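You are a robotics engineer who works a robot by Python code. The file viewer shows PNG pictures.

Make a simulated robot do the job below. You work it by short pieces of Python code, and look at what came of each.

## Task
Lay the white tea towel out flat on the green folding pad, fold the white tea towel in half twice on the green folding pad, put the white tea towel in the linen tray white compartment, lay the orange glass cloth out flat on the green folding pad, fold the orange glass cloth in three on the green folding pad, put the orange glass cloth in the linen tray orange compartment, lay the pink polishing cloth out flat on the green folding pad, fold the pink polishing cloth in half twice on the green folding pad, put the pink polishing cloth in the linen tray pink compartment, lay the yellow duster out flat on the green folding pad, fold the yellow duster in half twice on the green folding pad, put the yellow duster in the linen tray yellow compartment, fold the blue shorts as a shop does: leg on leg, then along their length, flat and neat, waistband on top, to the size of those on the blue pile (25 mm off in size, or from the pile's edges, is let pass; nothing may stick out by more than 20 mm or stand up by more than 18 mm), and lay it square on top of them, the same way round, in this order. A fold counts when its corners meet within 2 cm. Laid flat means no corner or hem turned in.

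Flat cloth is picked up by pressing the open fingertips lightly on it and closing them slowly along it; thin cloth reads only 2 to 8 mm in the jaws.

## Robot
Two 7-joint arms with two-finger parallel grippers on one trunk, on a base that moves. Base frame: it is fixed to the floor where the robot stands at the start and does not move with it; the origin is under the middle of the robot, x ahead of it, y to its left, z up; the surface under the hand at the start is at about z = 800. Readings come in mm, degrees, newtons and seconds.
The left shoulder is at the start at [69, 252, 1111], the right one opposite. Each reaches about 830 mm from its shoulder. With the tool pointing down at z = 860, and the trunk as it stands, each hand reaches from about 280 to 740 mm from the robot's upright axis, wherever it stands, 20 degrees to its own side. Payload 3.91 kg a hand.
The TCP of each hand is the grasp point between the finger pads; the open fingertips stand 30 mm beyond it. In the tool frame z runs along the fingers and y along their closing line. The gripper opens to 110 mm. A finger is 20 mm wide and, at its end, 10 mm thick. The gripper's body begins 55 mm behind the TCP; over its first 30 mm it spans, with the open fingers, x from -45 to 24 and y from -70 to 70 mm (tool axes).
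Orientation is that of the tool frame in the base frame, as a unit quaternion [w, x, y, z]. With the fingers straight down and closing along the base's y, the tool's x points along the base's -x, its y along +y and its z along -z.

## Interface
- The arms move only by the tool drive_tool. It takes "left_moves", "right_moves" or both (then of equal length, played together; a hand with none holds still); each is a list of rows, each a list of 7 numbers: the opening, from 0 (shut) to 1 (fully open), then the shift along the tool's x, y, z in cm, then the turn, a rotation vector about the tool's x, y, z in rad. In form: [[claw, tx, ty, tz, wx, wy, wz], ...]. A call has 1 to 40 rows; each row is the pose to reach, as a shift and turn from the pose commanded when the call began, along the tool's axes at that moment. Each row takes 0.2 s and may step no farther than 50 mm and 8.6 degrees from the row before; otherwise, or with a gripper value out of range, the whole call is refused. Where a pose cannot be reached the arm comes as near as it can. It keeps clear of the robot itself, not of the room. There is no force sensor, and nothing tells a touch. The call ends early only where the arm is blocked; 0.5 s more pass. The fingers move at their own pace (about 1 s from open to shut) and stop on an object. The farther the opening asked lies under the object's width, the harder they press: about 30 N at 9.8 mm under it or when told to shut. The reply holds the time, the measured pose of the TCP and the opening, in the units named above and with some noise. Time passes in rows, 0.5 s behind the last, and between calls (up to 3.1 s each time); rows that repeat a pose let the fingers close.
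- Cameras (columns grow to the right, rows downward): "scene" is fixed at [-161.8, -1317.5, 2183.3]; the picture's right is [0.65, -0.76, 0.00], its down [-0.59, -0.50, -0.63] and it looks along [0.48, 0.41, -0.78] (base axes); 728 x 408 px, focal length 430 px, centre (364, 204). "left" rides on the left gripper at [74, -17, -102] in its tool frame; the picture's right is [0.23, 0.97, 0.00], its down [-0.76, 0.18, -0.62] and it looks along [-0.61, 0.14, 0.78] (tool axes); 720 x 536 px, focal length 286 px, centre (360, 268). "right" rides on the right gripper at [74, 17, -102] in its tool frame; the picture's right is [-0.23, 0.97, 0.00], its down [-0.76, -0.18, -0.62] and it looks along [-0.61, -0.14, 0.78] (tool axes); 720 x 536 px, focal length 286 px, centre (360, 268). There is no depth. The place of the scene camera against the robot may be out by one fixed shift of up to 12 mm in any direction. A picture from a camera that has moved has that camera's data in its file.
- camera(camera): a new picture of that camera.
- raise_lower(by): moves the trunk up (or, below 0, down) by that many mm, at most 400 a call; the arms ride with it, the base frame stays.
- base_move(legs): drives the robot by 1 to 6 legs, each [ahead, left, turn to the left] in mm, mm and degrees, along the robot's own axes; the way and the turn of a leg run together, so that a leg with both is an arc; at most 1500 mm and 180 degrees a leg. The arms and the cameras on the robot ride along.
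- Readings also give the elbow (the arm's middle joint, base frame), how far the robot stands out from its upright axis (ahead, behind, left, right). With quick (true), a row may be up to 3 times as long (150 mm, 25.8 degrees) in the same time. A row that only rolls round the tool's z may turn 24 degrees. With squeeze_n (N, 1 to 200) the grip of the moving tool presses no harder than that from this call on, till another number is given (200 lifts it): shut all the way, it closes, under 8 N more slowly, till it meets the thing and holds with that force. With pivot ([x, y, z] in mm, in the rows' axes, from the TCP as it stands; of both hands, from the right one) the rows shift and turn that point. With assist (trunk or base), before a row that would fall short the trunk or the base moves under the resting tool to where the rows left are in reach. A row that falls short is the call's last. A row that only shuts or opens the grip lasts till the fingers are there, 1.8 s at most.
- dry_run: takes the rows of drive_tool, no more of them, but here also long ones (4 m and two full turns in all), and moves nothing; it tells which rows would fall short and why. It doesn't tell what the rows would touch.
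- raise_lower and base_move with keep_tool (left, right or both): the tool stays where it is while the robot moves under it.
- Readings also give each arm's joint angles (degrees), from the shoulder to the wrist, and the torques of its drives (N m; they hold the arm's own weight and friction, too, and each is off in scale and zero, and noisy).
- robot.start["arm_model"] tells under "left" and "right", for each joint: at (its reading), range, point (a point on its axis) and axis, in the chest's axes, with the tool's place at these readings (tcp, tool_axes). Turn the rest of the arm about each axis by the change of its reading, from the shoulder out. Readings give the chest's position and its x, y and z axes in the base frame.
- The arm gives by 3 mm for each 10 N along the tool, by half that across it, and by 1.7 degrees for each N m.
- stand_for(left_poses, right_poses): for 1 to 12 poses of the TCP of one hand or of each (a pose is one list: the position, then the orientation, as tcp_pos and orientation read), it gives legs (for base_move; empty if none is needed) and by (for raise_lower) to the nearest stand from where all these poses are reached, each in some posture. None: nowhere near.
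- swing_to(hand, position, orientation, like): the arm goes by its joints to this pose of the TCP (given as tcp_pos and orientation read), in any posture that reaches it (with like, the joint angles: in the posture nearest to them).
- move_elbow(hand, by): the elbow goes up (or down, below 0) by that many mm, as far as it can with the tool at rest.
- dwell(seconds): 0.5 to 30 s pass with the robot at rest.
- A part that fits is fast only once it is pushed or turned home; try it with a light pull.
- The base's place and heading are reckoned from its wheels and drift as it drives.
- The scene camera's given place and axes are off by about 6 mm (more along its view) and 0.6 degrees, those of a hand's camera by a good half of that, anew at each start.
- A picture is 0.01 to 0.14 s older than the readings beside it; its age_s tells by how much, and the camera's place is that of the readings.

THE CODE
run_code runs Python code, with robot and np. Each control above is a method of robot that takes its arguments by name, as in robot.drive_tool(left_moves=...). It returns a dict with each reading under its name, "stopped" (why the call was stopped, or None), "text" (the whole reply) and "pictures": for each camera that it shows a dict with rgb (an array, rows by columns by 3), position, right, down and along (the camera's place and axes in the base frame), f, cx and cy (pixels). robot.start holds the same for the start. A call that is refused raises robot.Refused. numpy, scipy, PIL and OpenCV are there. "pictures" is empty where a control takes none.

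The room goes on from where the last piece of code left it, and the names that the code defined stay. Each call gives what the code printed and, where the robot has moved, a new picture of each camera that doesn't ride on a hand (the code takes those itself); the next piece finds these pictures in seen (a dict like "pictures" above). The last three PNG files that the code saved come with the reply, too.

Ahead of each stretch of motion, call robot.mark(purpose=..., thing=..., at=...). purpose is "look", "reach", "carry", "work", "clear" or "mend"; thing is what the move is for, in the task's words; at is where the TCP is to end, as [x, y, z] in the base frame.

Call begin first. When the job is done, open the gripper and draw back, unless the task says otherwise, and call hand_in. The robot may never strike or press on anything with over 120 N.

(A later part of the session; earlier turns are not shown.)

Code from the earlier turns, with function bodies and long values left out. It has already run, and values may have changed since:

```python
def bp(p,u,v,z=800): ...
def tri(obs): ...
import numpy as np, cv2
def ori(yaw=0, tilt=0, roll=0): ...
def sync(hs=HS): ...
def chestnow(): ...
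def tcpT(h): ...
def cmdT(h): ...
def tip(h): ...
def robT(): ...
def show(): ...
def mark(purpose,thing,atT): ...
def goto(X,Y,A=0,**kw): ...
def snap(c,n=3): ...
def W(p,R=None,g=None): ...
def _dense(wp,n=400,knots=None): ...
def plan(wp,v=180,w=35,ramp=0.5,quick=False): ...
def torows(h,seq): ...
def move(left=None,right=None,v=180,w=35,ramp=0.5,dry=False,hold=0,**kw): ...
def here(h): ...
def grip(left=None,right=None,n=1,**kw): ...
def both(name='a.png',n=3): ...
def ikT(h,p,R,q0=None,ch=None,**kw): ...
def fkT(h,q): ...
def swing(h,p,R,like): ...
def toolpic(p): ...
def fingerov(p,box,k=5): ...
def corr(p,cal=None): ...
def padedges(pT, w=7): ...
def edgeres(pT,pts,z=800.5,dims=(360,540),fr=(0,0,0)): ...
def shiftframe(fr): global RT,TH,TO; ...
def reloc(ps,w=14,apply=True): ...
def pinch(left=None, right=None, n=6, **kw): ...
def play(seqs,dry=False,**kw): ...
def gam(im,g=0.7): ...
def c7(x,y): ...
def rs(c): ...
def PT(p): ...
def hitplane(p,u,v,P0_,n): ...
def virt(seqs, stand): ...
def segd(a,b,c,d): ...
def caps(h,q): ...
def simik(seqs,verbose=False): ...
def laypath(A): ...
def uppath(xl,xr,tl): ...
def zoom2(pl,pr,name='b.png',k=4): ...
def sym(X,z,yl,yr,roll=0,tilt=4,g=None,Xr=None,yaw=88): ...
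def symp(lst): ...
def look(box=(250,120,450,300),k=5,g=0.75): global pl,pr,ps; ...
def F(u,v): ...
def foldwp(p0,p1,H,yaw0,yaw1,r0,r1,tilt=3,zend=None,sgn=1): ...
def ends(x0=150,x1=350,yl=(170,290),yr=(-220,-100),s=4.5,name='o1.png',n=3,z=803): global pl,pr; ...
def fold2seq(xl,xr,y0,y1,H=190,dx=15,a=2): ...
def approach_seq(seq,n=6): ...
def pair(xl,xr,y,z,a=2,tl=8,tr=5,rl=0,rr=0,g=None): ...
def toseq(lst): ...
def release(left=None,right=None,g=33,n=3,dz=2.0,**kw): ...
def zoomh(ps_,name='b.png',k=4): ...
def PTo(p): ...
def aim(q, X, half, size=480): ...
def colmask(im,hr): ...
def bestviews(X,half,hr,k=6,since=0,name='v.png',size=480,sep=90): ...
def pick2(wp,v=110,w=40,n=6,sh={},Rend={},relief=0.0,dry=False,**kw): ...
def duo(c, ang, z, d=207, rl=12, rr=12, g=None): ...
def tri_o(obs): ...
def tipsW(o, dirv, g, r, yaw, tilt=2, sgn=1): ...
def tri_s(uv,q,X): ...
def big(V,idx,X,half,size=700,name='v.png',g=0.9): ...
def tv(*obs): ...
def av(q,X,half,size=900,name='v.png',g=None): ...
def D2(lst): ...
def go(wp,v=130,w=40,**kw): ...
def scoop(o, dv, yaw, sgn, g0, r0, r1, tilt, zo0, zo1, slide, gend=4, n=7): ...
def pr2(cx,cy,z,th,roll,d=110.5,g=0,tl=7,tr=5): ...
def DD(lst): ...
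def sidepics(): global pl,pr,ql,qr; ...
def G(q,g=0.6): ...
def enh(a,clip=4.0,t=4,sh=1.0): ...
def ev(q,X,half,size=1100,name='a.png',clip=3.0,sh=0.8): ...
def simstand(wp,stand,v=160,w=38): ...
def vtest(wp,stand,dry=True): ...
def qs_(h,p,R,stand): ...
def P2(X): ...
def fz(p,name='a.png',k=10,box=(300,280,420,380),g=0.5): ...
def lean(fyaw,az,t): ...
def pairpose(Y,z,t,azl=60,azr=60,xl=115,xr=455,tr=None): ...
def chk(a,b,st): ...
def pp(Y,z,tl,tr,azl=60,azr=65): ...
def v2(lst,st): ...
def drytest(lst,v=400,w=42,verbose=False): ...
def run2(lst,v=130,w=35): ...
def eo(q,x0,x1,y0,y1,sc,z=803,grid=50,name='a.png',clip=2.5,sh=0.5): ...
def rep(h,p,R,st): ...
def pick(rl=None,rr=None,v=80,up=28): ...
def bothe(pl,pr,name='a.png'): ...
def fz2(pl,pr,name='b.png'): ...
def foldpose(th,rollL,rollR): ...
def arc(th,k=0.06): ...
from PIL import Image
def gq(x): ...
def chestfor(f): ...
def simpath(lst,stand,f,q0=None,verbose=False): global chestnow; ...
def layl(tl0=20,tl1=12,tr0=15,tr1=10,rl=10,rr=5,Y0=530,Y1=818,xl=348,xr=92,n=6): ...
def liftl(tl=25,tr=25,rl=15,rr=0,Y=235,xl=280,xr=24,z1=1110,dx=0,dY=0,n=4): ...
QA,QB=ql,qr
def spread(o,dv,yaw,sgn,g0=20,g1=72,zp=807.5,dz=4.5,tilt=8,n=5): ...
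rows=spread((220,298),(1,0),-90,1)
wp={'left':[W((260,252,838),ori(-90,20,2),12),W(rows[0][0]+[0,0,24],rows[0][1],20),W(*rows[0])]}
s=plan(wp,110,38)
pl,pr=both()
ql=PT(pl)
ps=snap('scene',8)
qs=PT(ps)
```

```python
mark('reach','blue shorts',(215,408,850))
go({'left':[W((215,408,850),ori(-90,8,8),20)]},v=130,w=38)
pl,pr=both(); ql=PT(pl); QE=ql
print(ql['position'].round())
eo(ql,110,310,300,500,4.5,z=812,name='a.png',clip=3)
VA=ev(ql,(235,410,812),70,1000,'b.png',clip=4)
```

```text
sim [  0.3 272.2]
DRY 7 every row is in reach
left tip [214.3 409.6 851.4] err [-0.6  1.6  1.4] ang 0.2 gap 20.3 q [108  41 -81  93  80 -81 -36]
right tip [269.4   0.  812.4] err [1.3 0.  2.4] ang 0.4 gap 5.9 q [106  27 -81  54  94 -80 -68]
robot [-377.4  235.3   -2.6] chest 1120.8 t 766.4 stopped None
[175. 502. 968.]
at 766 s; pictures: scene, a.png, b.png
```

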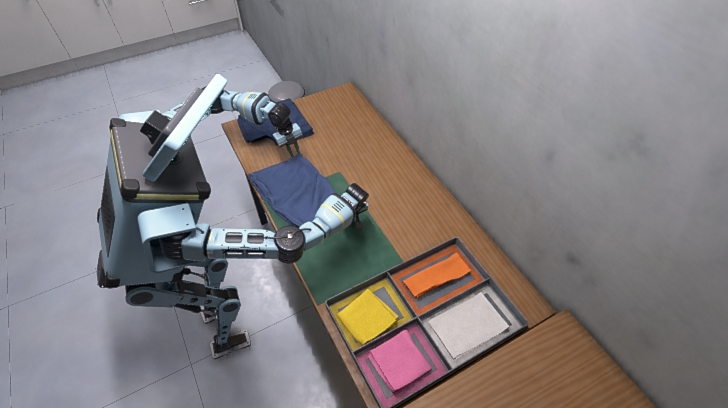

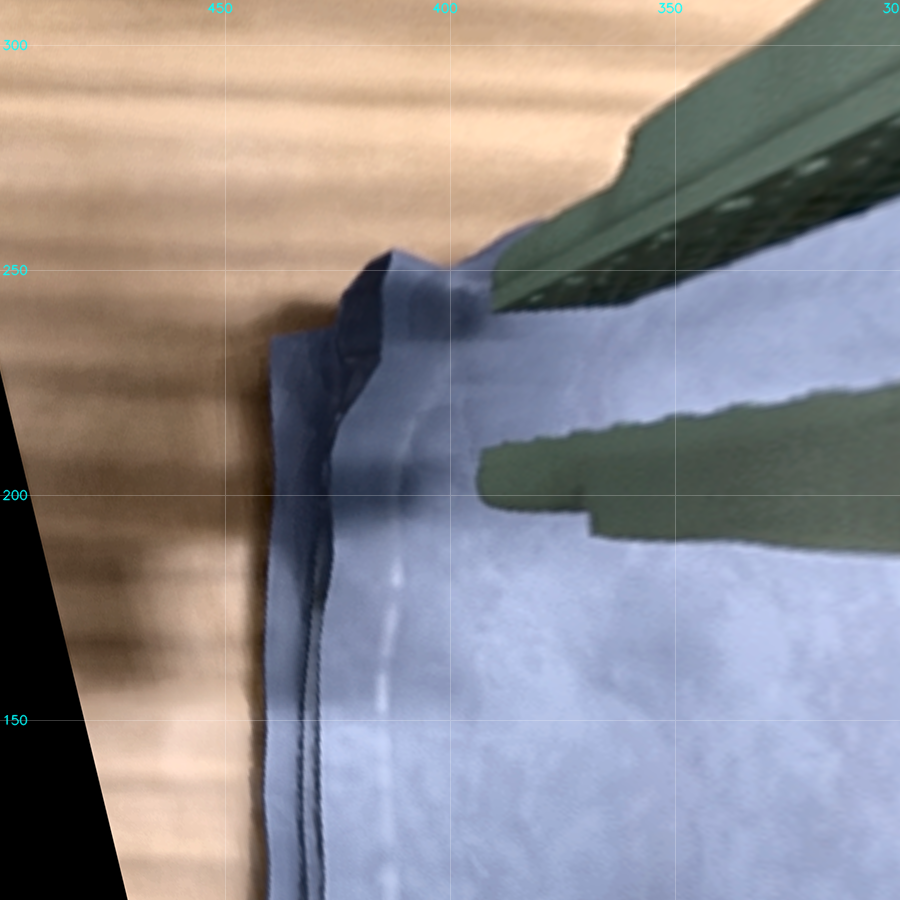

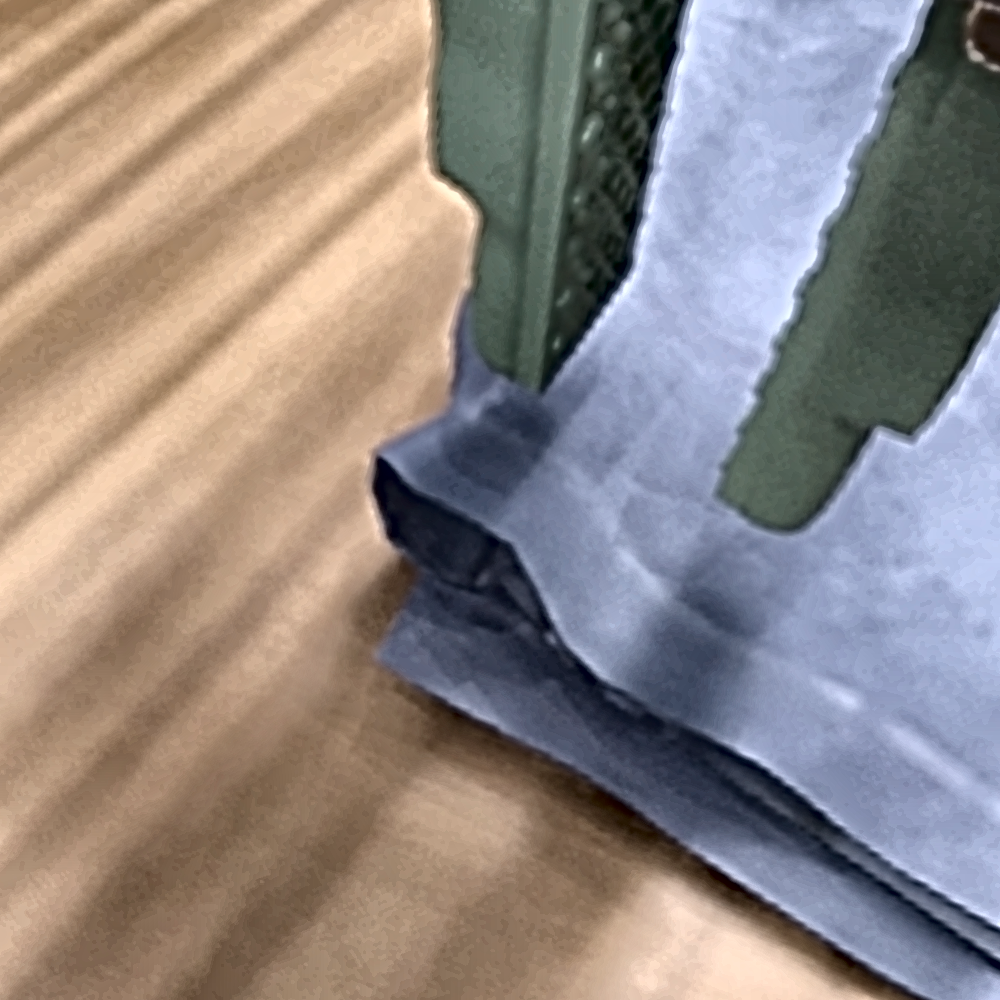

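```python
VA=ev(QA,(110,20,815),110,900,'a.png'); VB=ev(QB,(150,10,812),110,900,'b.png')
print(tri([(VA,445,464),(VB,385,380)]))
print(tri([(VA,510,393),(VB,365,303)]))
print('valley',bp(VA,373,387,814).round(),bp(VA,535,487,810).round())
for z in (825,830,835,840): print(z,bp(VA,437,327,z).round())
print('edge',bp(VB,283,440,815).round(),bp(VB,252,497,803).round())
import os
for n in('a.png','b.png'): os.remove(n)
```

```text
(array([113.56627866,  23.28305119, 812.8366254 ]), [array([-0.5,  0.8]), array([-0.4, -0.7])])
(array([ 99.62921105,  29.99913658, 829.9824326 ]), [array([-0.8,  1.7]), array([-0.6, -1.5])])
valley [ 98. -42. 814.] [ 99.  41. 810.]
825 [ 67. -58. 825.]
830 [ 78. -40. 830.]
835 [ 89. -21. 835.]
840 [100.  -3. 840.]
edge [120. -17. 815.] [119. -27. 803.]
at 766 s; pictures: none, as the robot has not moved
```

```python
def wipe2(rl,rr,viaL=(),viaR=(),v=150,up=24):
    wp={};rows={}
    for h,r,via in (('left',rl,viaL),('right',rr,viaR)):
        if r is None: continue
        wp[h]=list(via)+[W(r[0][0]+np.array([0,0,up]),r[0][1],r[0][2]),W(*r[0])]; rows[h]=r
    s=plan(wp,v,38)
    for h,r in rows.items():
        s[h]=list(s[h])+r[1:]+[r[-1]]+[(r[-1][0]+np.array([0,0,14*k]),r[-1][1],r[-1][2]-10*k) for k in (1,2)]
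    print('sim',np.round(simik(s),1)); rr_=play(s,dry=True)
    assert 'every row' in rr_['text'] and 'fall short' not in rr_['text']
    play(s); show()
rl=spread((192,413),(1,0),-90,1,g1=76,dz=4)
rr=spread((146,-6),(-1,0),90,1,g1=80,zp=809,dz=4)
mark('work','blue shorts',(106,-6,840))
wipe2(rl,rr,viaL=[W((208,411,846),ori(-90,8,8),20)],viaR=[W((255,-2,845),ori(90,14,2),12)])
pl,pr=both(); ql,qr=PT(pl),PT(pr)
VA=ev(ql,(235,410,812),70,700,'a.png',clip=4)
VB=ev(qr,(110,10,812),90,900,'b.png',clip=4)
```

```text
sim [3.000e-01 3.533e+02]
DRY 17 every row is in reach
left tip [229.6 415.1 839.2] err [-0.4  2.2  1.7] ang 0.3 gap 56.1 q [108  38 -81  83  84 -82 -43]
right tip [108.3  -4.4 838.9] err [ 2.2  1.5 -0.1] ang 0.3 gap 60.2 q [107  49 -84 104  89 -85 -39]
robot [-377.4  235.3   -2.6] chest 1120.8 t 770.2 stopped None
at 770 s; pictures: scene, a.png, b.png
```

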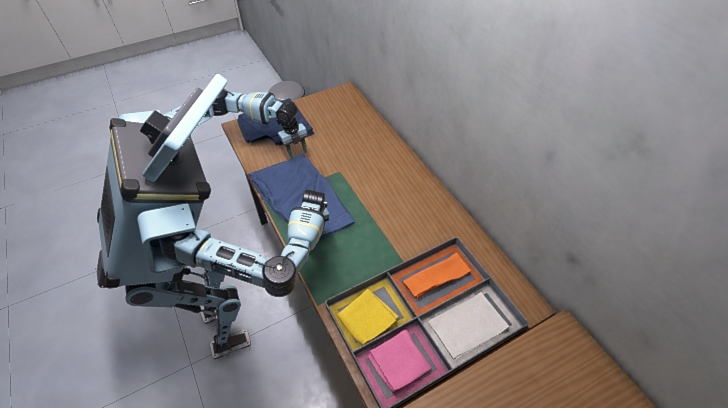

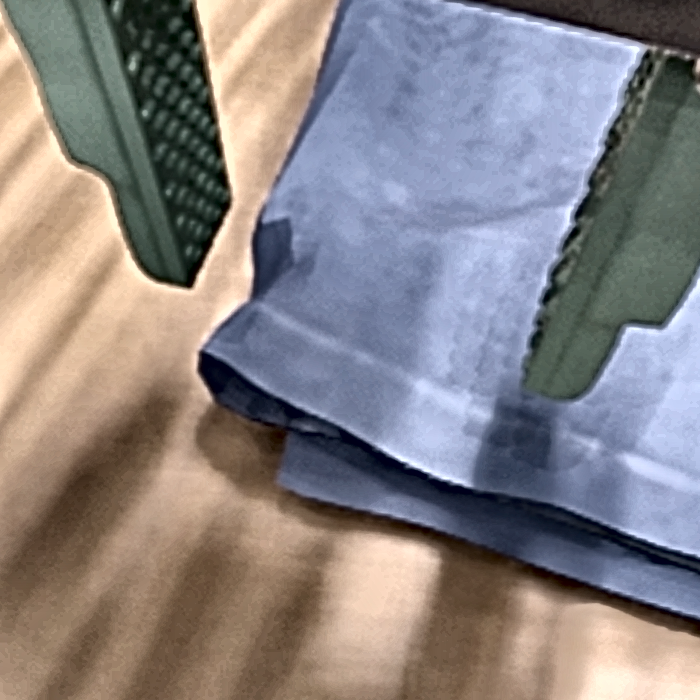

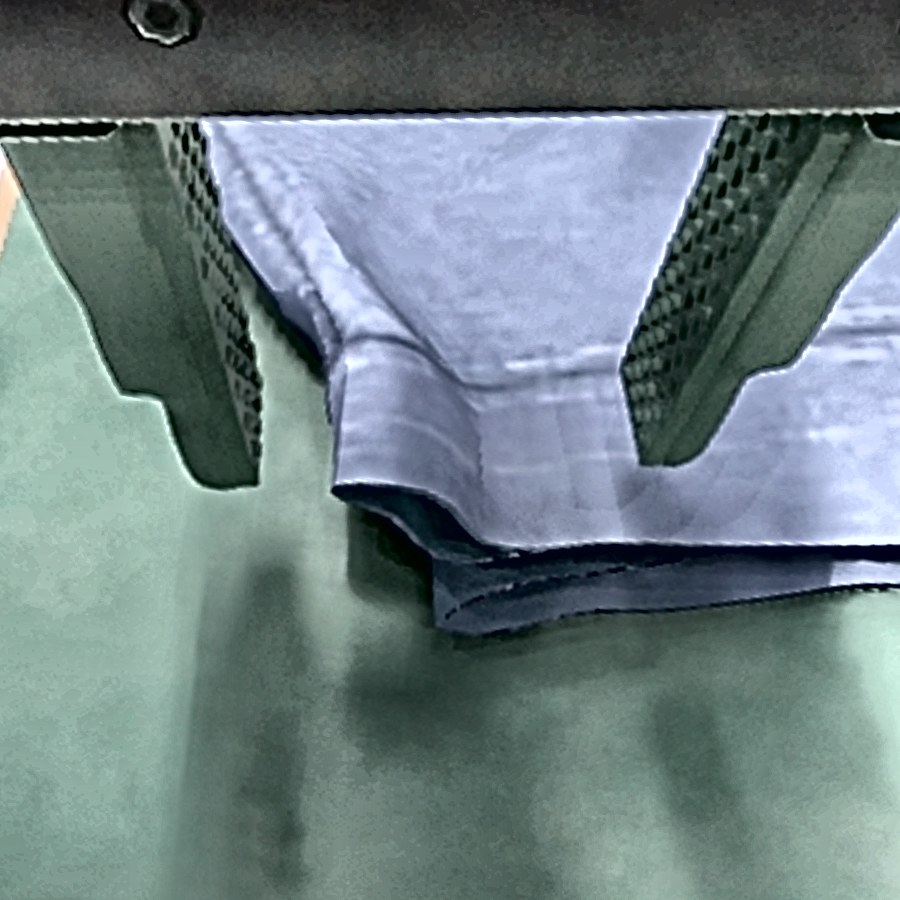

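```python
QF,QG=ql,qr
rl=spread((80,330),(-1,0),-90,-1,g1=84,zp=807.5,dz=3)
rr=spread((120,80),(-1,0),90,1,g1=80,zp=808,dz=3)
mark('work','blue shorts',(40,330,840))
wipe2(rl,rr,viaL=[W((160,380,852),ori(-90,8,-2),30)],viaR=[W((110,40,845),ori(90,8,6),30)])
pl,pr=both(); ql,qr=PT(pl),PT(pr)
VA=ev(ql,(40,300,812),110,900,'a.png',clip=4)
VB=ev(qr,(80,90,812),110,900,'b.png',clip=4)
ps=snap('scene',8); qs=PT(ps)
eo(qs,-60,380,-80,500,1.8,z=808,name='c.png',clip=3)
```

```text
sim [  0.3 186. ]
DRY 18 every row is in reach
left tip [ 38.1 331.6 837.3] err [0.2 1.5 0.3] ang 0.2 gap 63.8 q [104  40 -84 121  82 -86  -8]
right tip [ 81.3  80.1 838.2] err [ 1.4 -0.   0.7] ang 0.5 gap 60.4 q [107  40 -85 109  86 -84 -24]
robot [-377.4  235.3   -2.6] chest 1122.2 t 774.3 stopped None
at 774 s; pictures: scene, a.png, b.png, c.png
```

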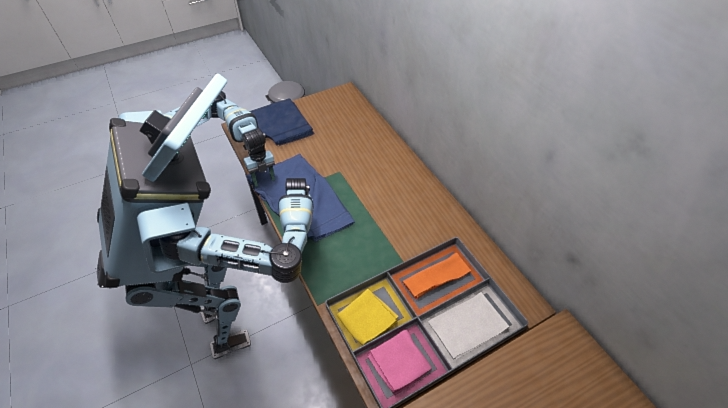

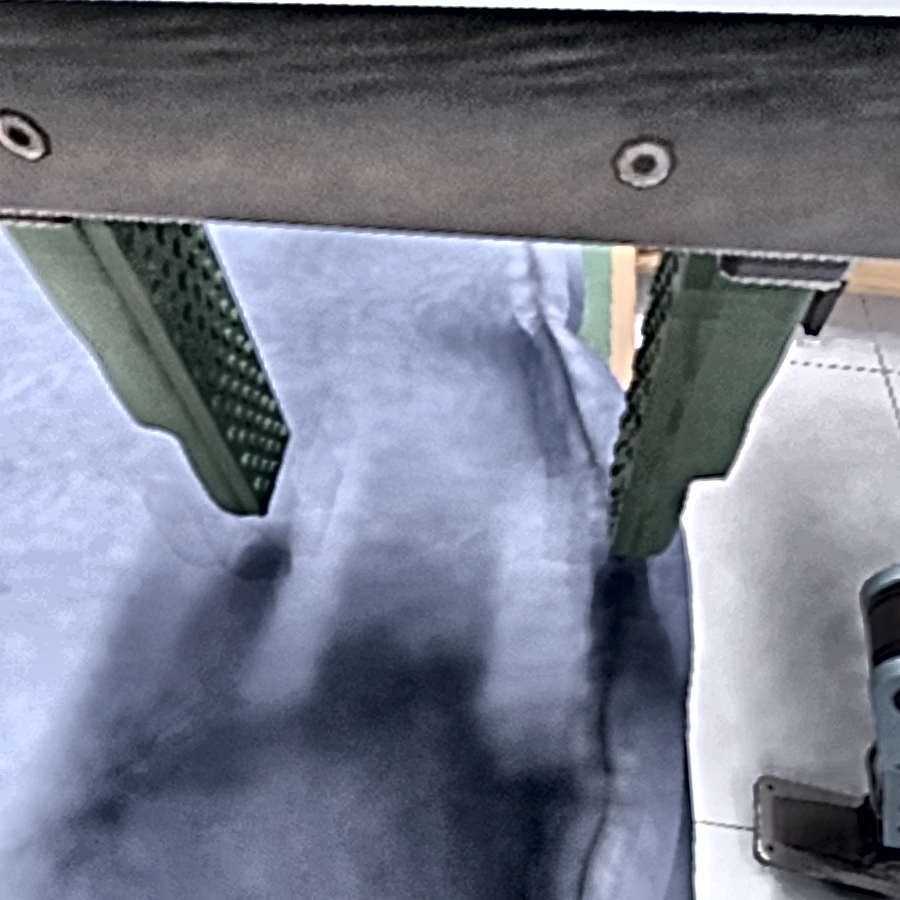

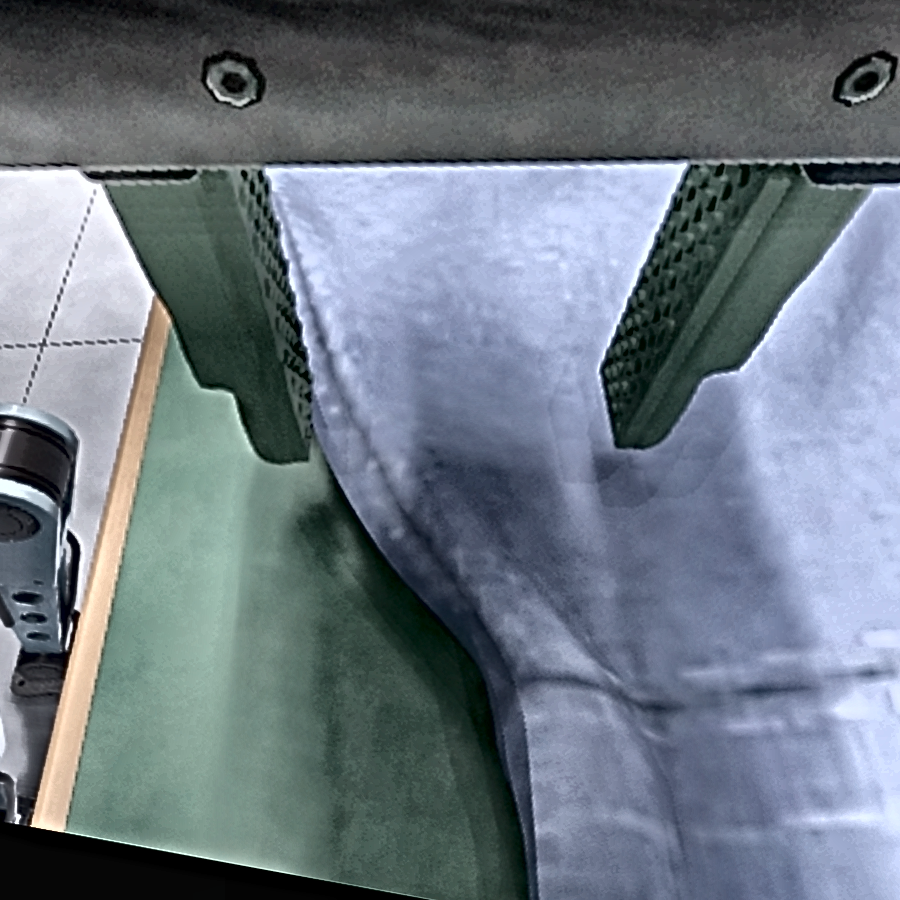

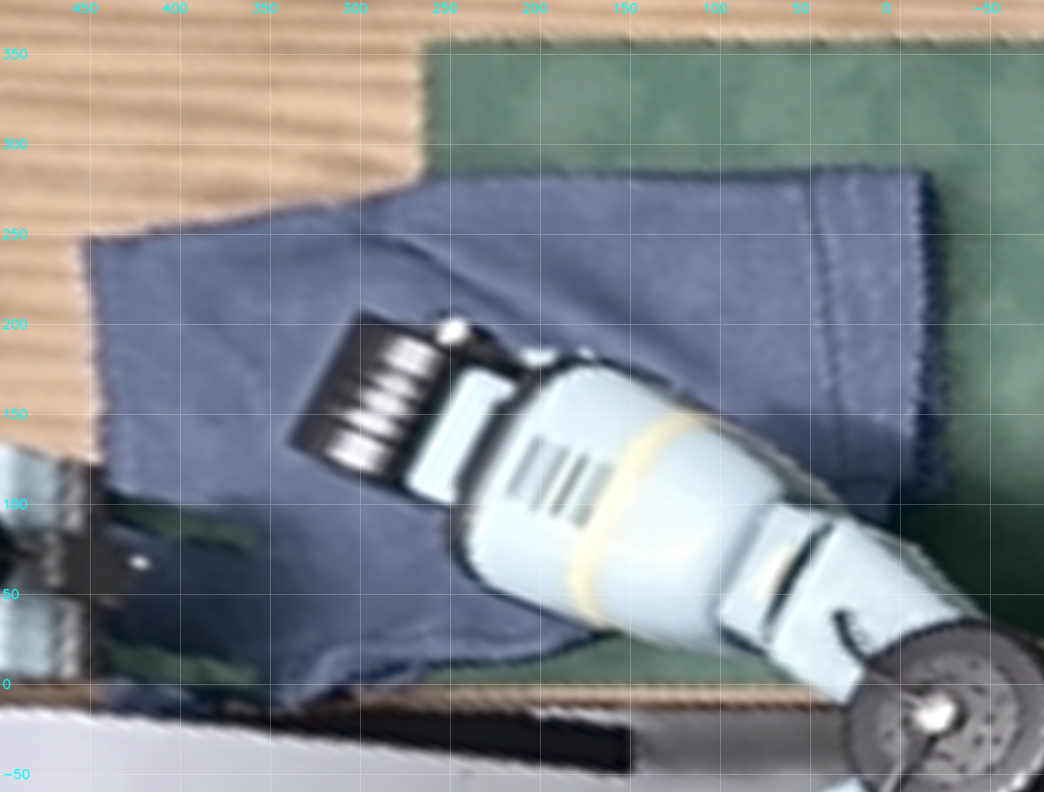

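```python
QH,QI=ql,qr
mark('reach','blue shorts',(275,236,846))
go({'left':[W((160,300,862),ori(-90,8,-6),52),W((275,236,846),ori(-90,8,-8),44)],'right':[W((62,130,852),ori(90,7,0),54),W((24,236,846),ori(90,6,-8),48)]},v=150,w=38)
sync(['left','right'])
pl,pr=both(); ql,qr=PT(pl),PT(pr); QJ,QK=ql,qr
print(ql['position'].round(),qr['position'].round())
eo(ql,190,370,150,330,5,z=808,name='a.png',clip=3,grid=25)
eo(qr,-60,120,140,320,5,z=806,name='b.png',clip=3,grid=25)
VB=ev(qr,(25,230,808),70,900,'c.png',clip=4)
```

```text
sim [ 0.3 55.9]
DRY 12 every row is in reach
left tip [274.1 238.3 848.8] err [-0.9  2.2  2.8] ang 0.2 gap 44.6 q [113  -9 -80  17  89 -91 -62]
right tip [ 24.  237.1 845.8] err [ 0.   1.1 -0.2] ang 0.1 gap 47.3 q [109  16 -89 116  72 -87   7]
robot [-377.4  235.3   -2.6] chest 1119.1 t 777.2 stopped None
[273. 331. 971.] [ -8. 149. 967.]
at 777 s; pictures: scene, a.png, b.png, c.png
```

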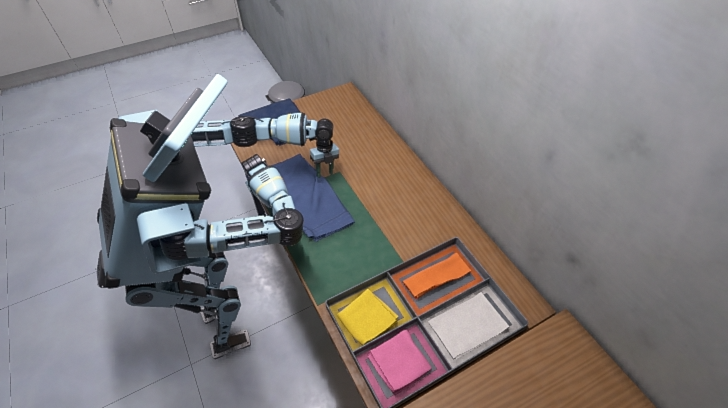

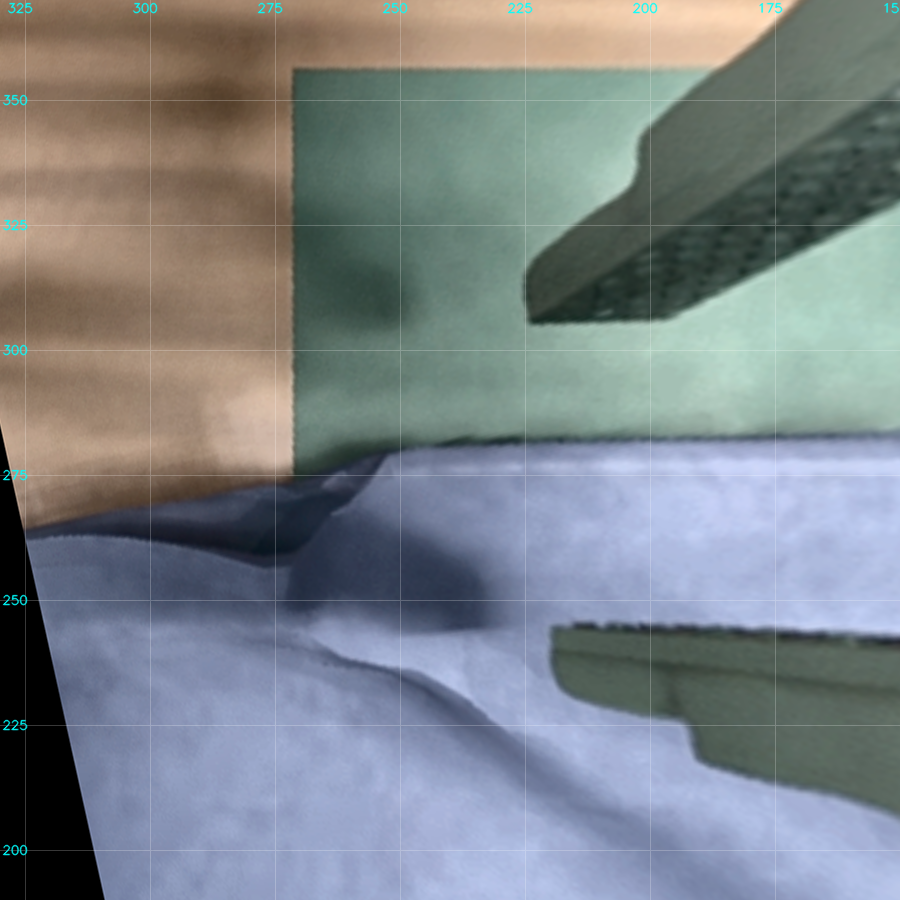

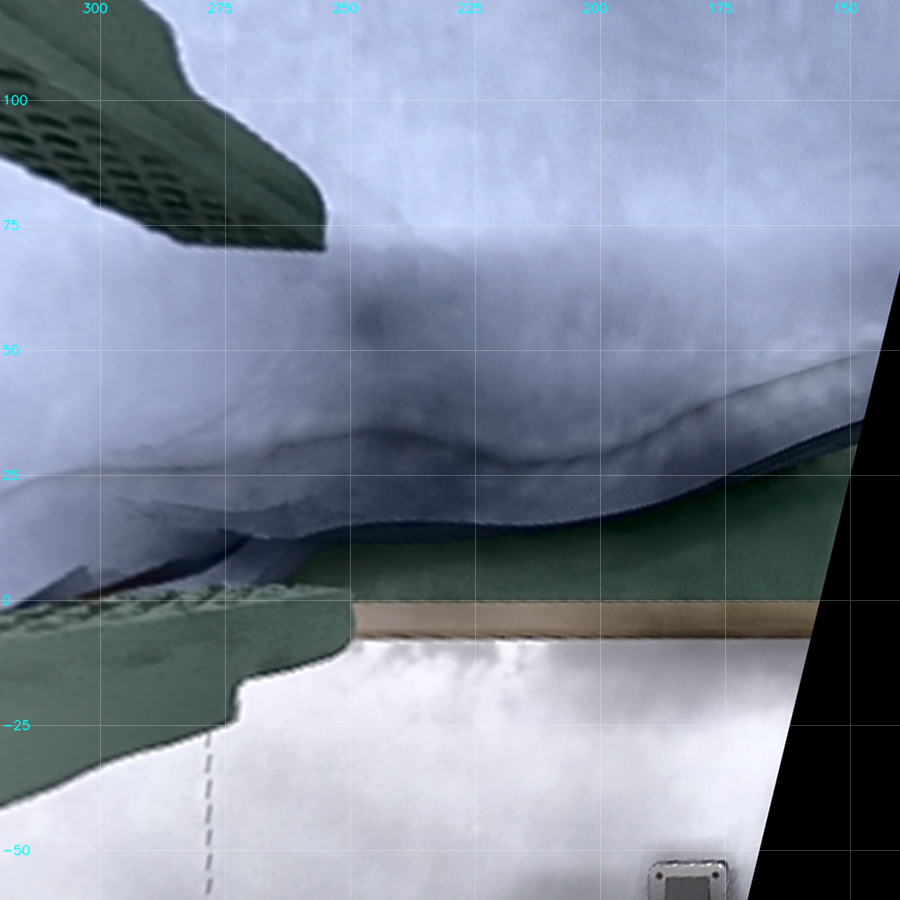

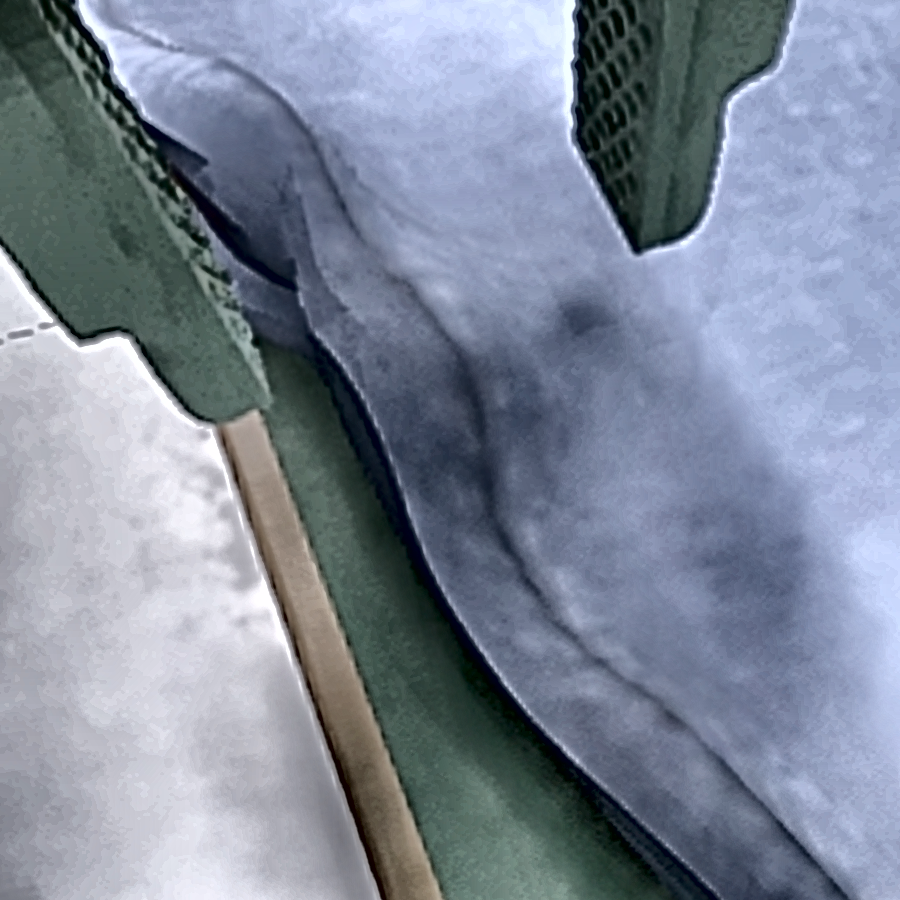

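```python
mark('reach','blue shorts',(275,236,846))
goto(-338,240,-2.6,keep_tool='both')
sync(['left','right']); show()
pl,pr=both(); ql,qr=PT(pl),PT(pr)
reloc([pl,pr],apply=False)
eo(ql,190,370,150,330,4,z=801,name='a.png',clip=3,grid=25)
eo(qr,-60,120,140,320,4,z=801,name='b.png',clip=3,grid=25)
```

```text
left tip [275.2 236.3 848.3] err [0. 0. 0.] ang 0.0 gap 44.6 q [111   4 -82  49  90 -90 -44]
right tip [ 25.5 236.9 845.3] err [0. 0. 0.] ang 0.0 gap 47.3 q [108  16 -90 123  71 -89  14]
robot [-338.1  237.4   -2.7] chest 1120.3 t 779.1 stopped None
reloc [ 4.15 -7.93  0.96] [[6, 5, 0, 7], [2, 2, 0, 0]] res 0.73
at 779 s; pictures: scene, a.png, b.png
```

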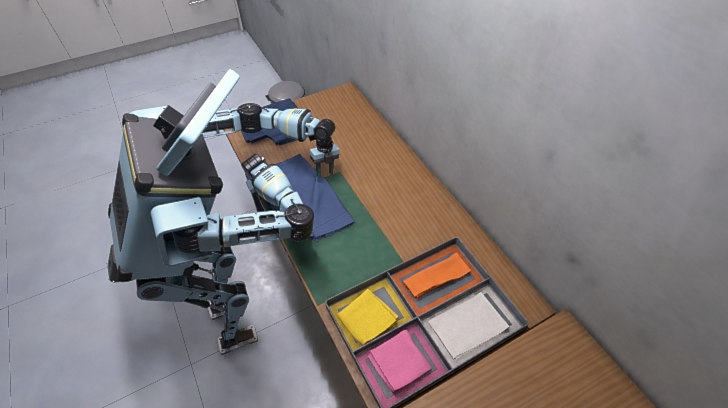

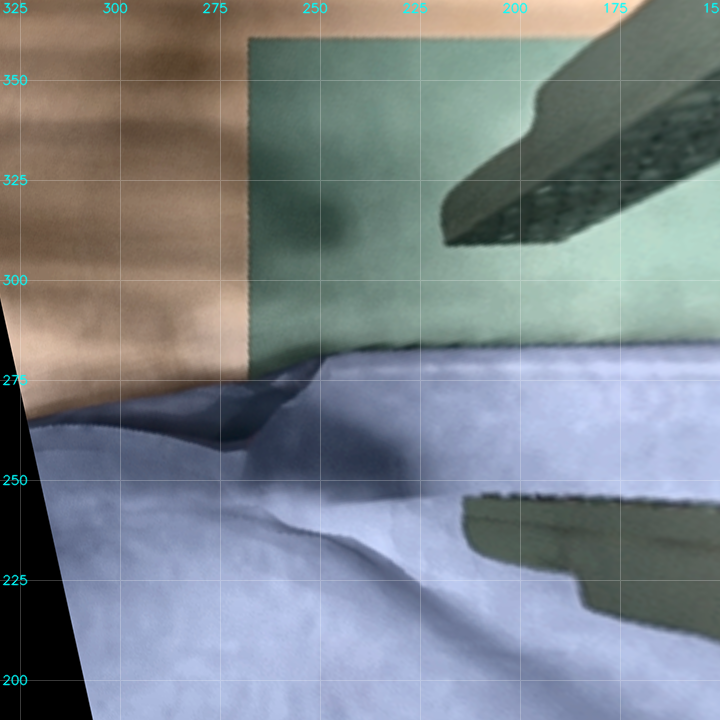

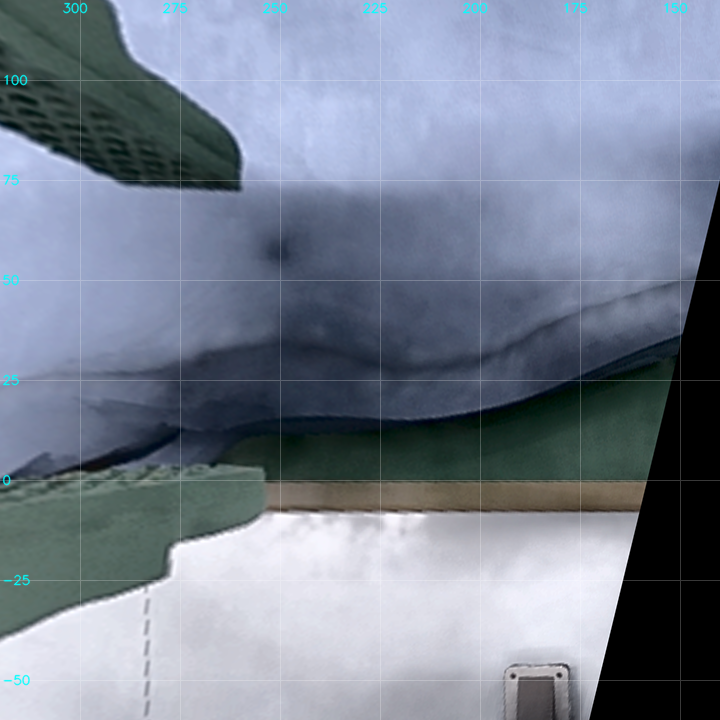

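```python
rl=scoop((293,234),(-1,0),-90,-1,42,8,15,7,801,801.8,4)
rr=scoop((3,234),(1,0),90,-1,42,8,15,5,801,801.8,4)
mark('reach','blue shorts',(256,234,803))
pick(rl,rr,v=80,up=24)
pl,pr=both(); fz2(pl,pr,'b.png'); bothe(pl,pr,'a.png')
```

```text
sim [  0.3 104.2]
DRY 14 every row is in reach
left tip [259.4 234.9 805.3] err [2.2 1.  2.9] ang 0.6 gap 5.0 q [107  -1 -81  38  91 -93 -50]
right tip [ 38.9 234.4 805.1] err [0.4 0.4 2.8] ang 0.5 gap 4.3 q [105  16 -96 122  58 -88  16]
robot [-337.9  237.5   -2.7] chest 1120.3 t 782.4 stopped None
at 782 s; pictures: scene, b.png, a.png
```

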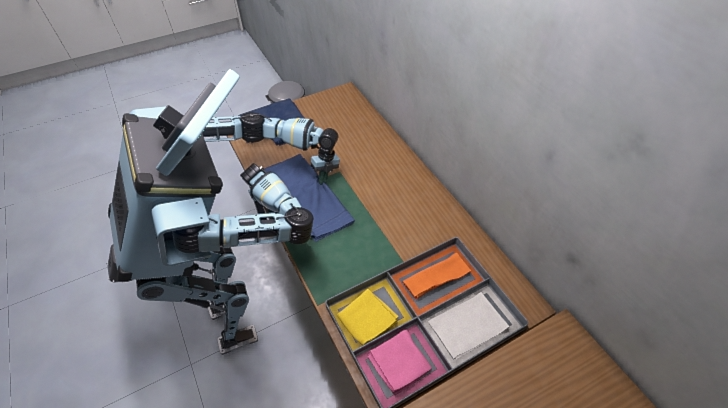

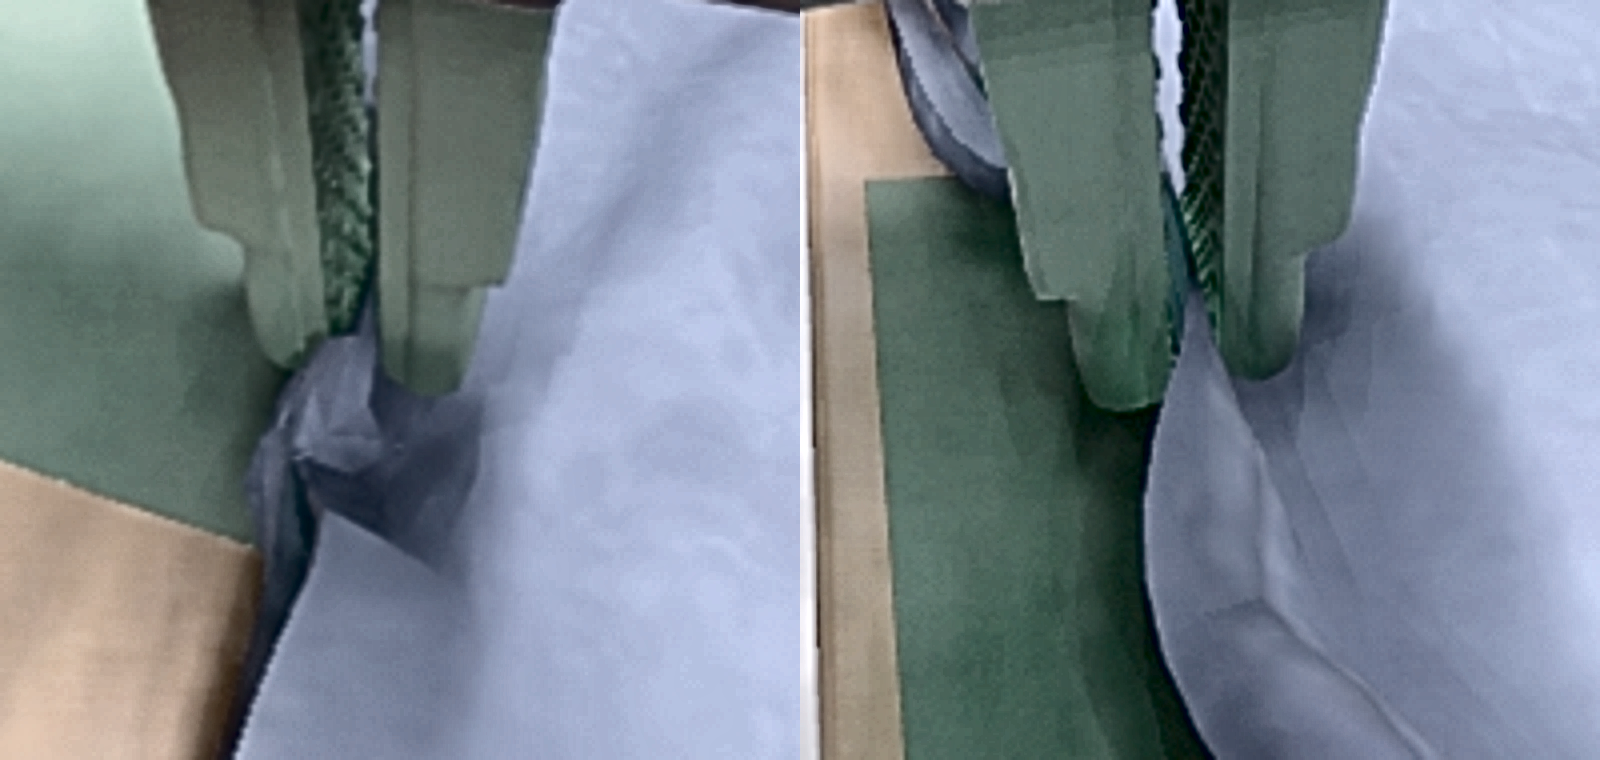

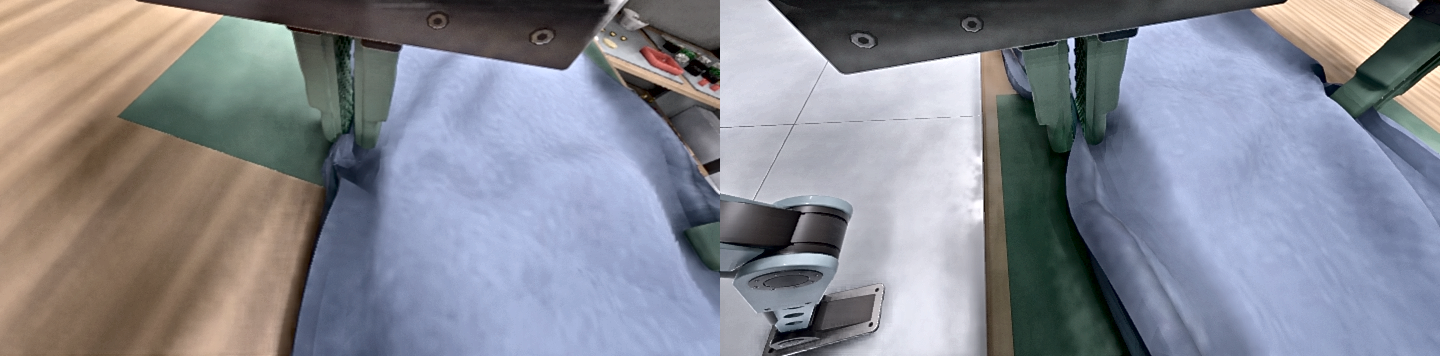

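```python
mark('work','blue shorts',(259,234,855))
go({'left':[W((260,234,855),ori(-90,9,-10),0)],'right':[W((38,234,855),ori(90,8,-12),0)]},v=70,w=38)
pl,pr=both(); ql,qr=PT(pl),PT(pr)
bothe(pl,pr,'a.png')
VB=ev(qr,(40,230,830),80,900,'b.png',clip=4)
VA=ev(ql,(258,240,830),80,900,'c.png',clip=4)
```

```text
sim [ 0.3 97.3]
DRY 7 every row is in reach
left tip [259.9 235.  854.3] err [ 0.1  1.  -0.8] ang 0.4 gap 2.6 q [110   6 -81  53  92 -92 -42]
right tip [ 39.4 232.2 857.9] err [ 1.5 -1.7  2.9] ang 0.1 gap 4.0 q [108  18 -89 125  67 -89  14]
robot [-337.9  237.5   -2.7] chest 1121.8 t 784.3 stopped None
at 784 s; pictures: scene, a.png, b.png, c.png
```

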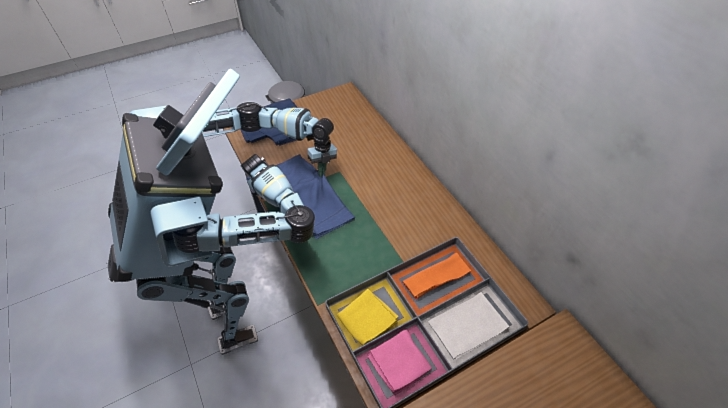

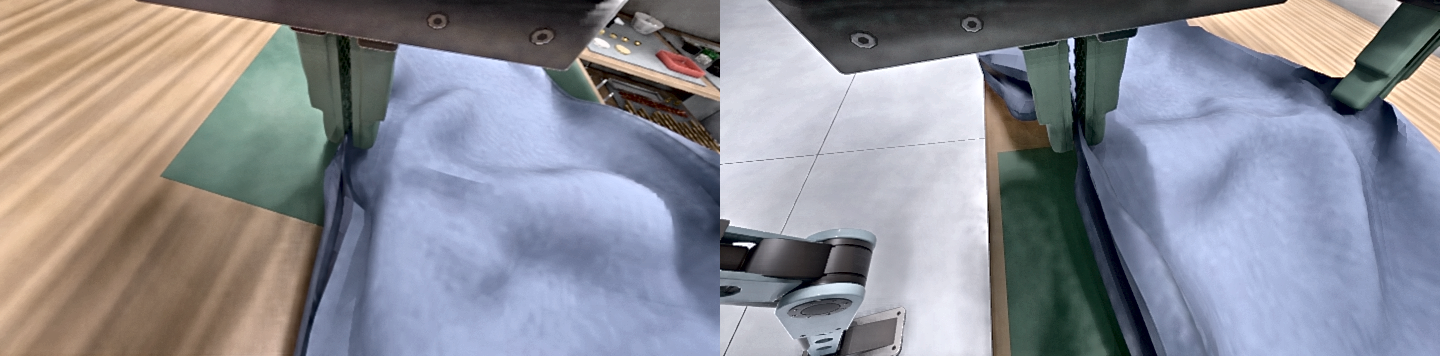

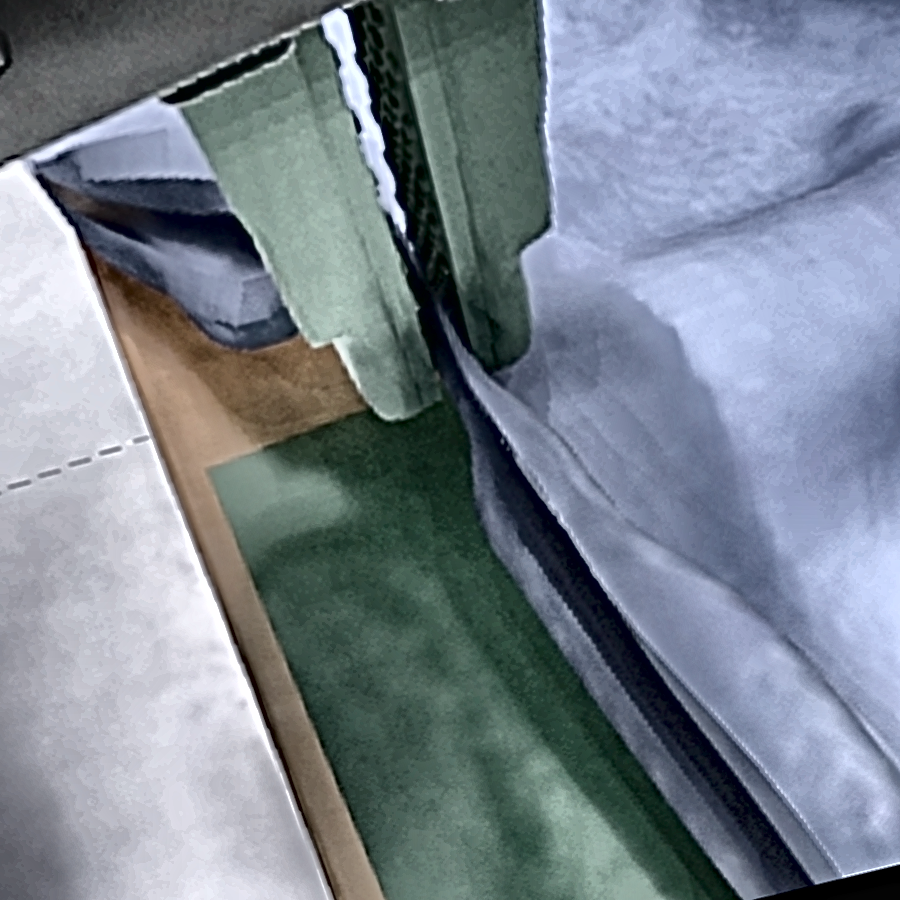

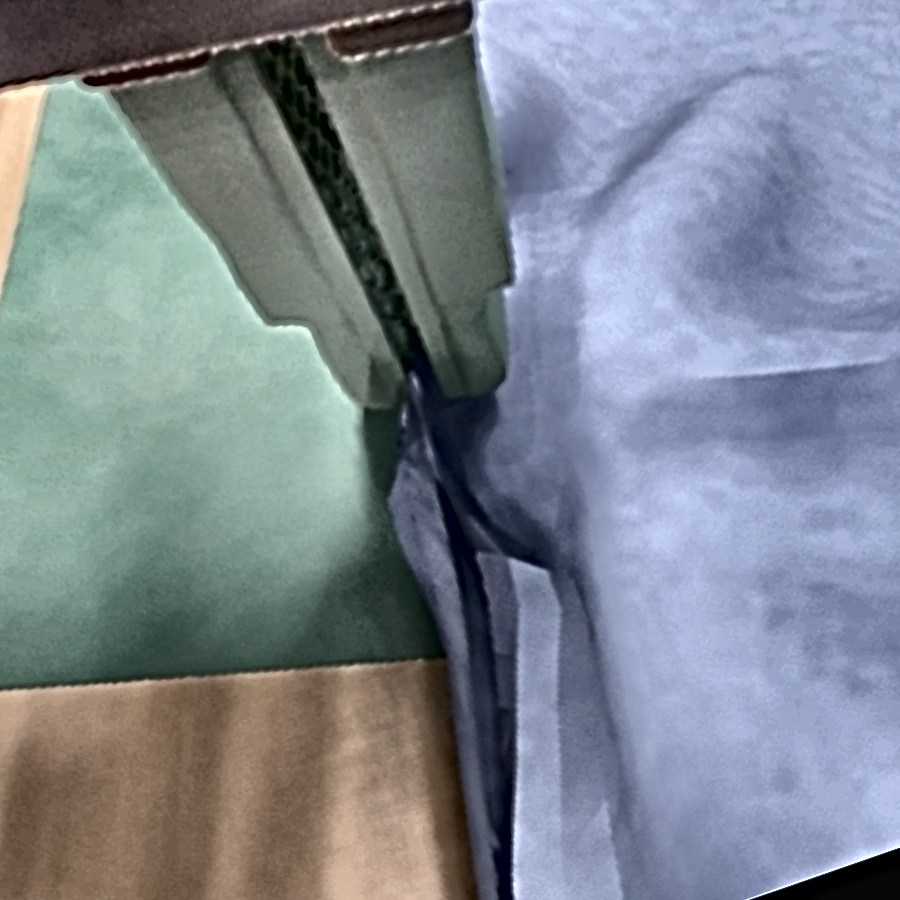

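```python
mark('work','blue shorts',(275,234,950))
go({'left':[W((270,234,890),ori(-90,10,-8),0),W((278,234,950),ori(-90,12,-5),0)],'right':[W((36,234,890),ori(90,9,-11),0),W((41,234,950),ori(90,12,-9),0)]},v=90,w=38)
pl,pr=both(); ql,qr=PT(pl),PT(pr)
bothe(pl,pr,'a.png'); fz2(pl,pr,'b.png')
ps=snap('scene',6); qs=PT(ps)
V=ev(qs,(160,230,880),300,900,'c.png',clip=2)
```

```text
sim [ 0.3 98.3]
DRY 8 every row is in reach
left tip [277.2 233.2 949.7] err [-0.5 -0.9 -0.3] ang 0.5 gap 2.9 q [118   7 -75  55  92 -96 -40]
right tip [ 41.8 232.9 951.9] err [ 0.7 -1.1  1.9] ang 0.3 gap 4.5 q [116  20 -77 124  83 -92  12]
robot [-337.9  237.5   -2.7] chest 1121.4 t 786.6 stopped None
at 787 s; pictures: scene, a.png, b.png, c.png
```

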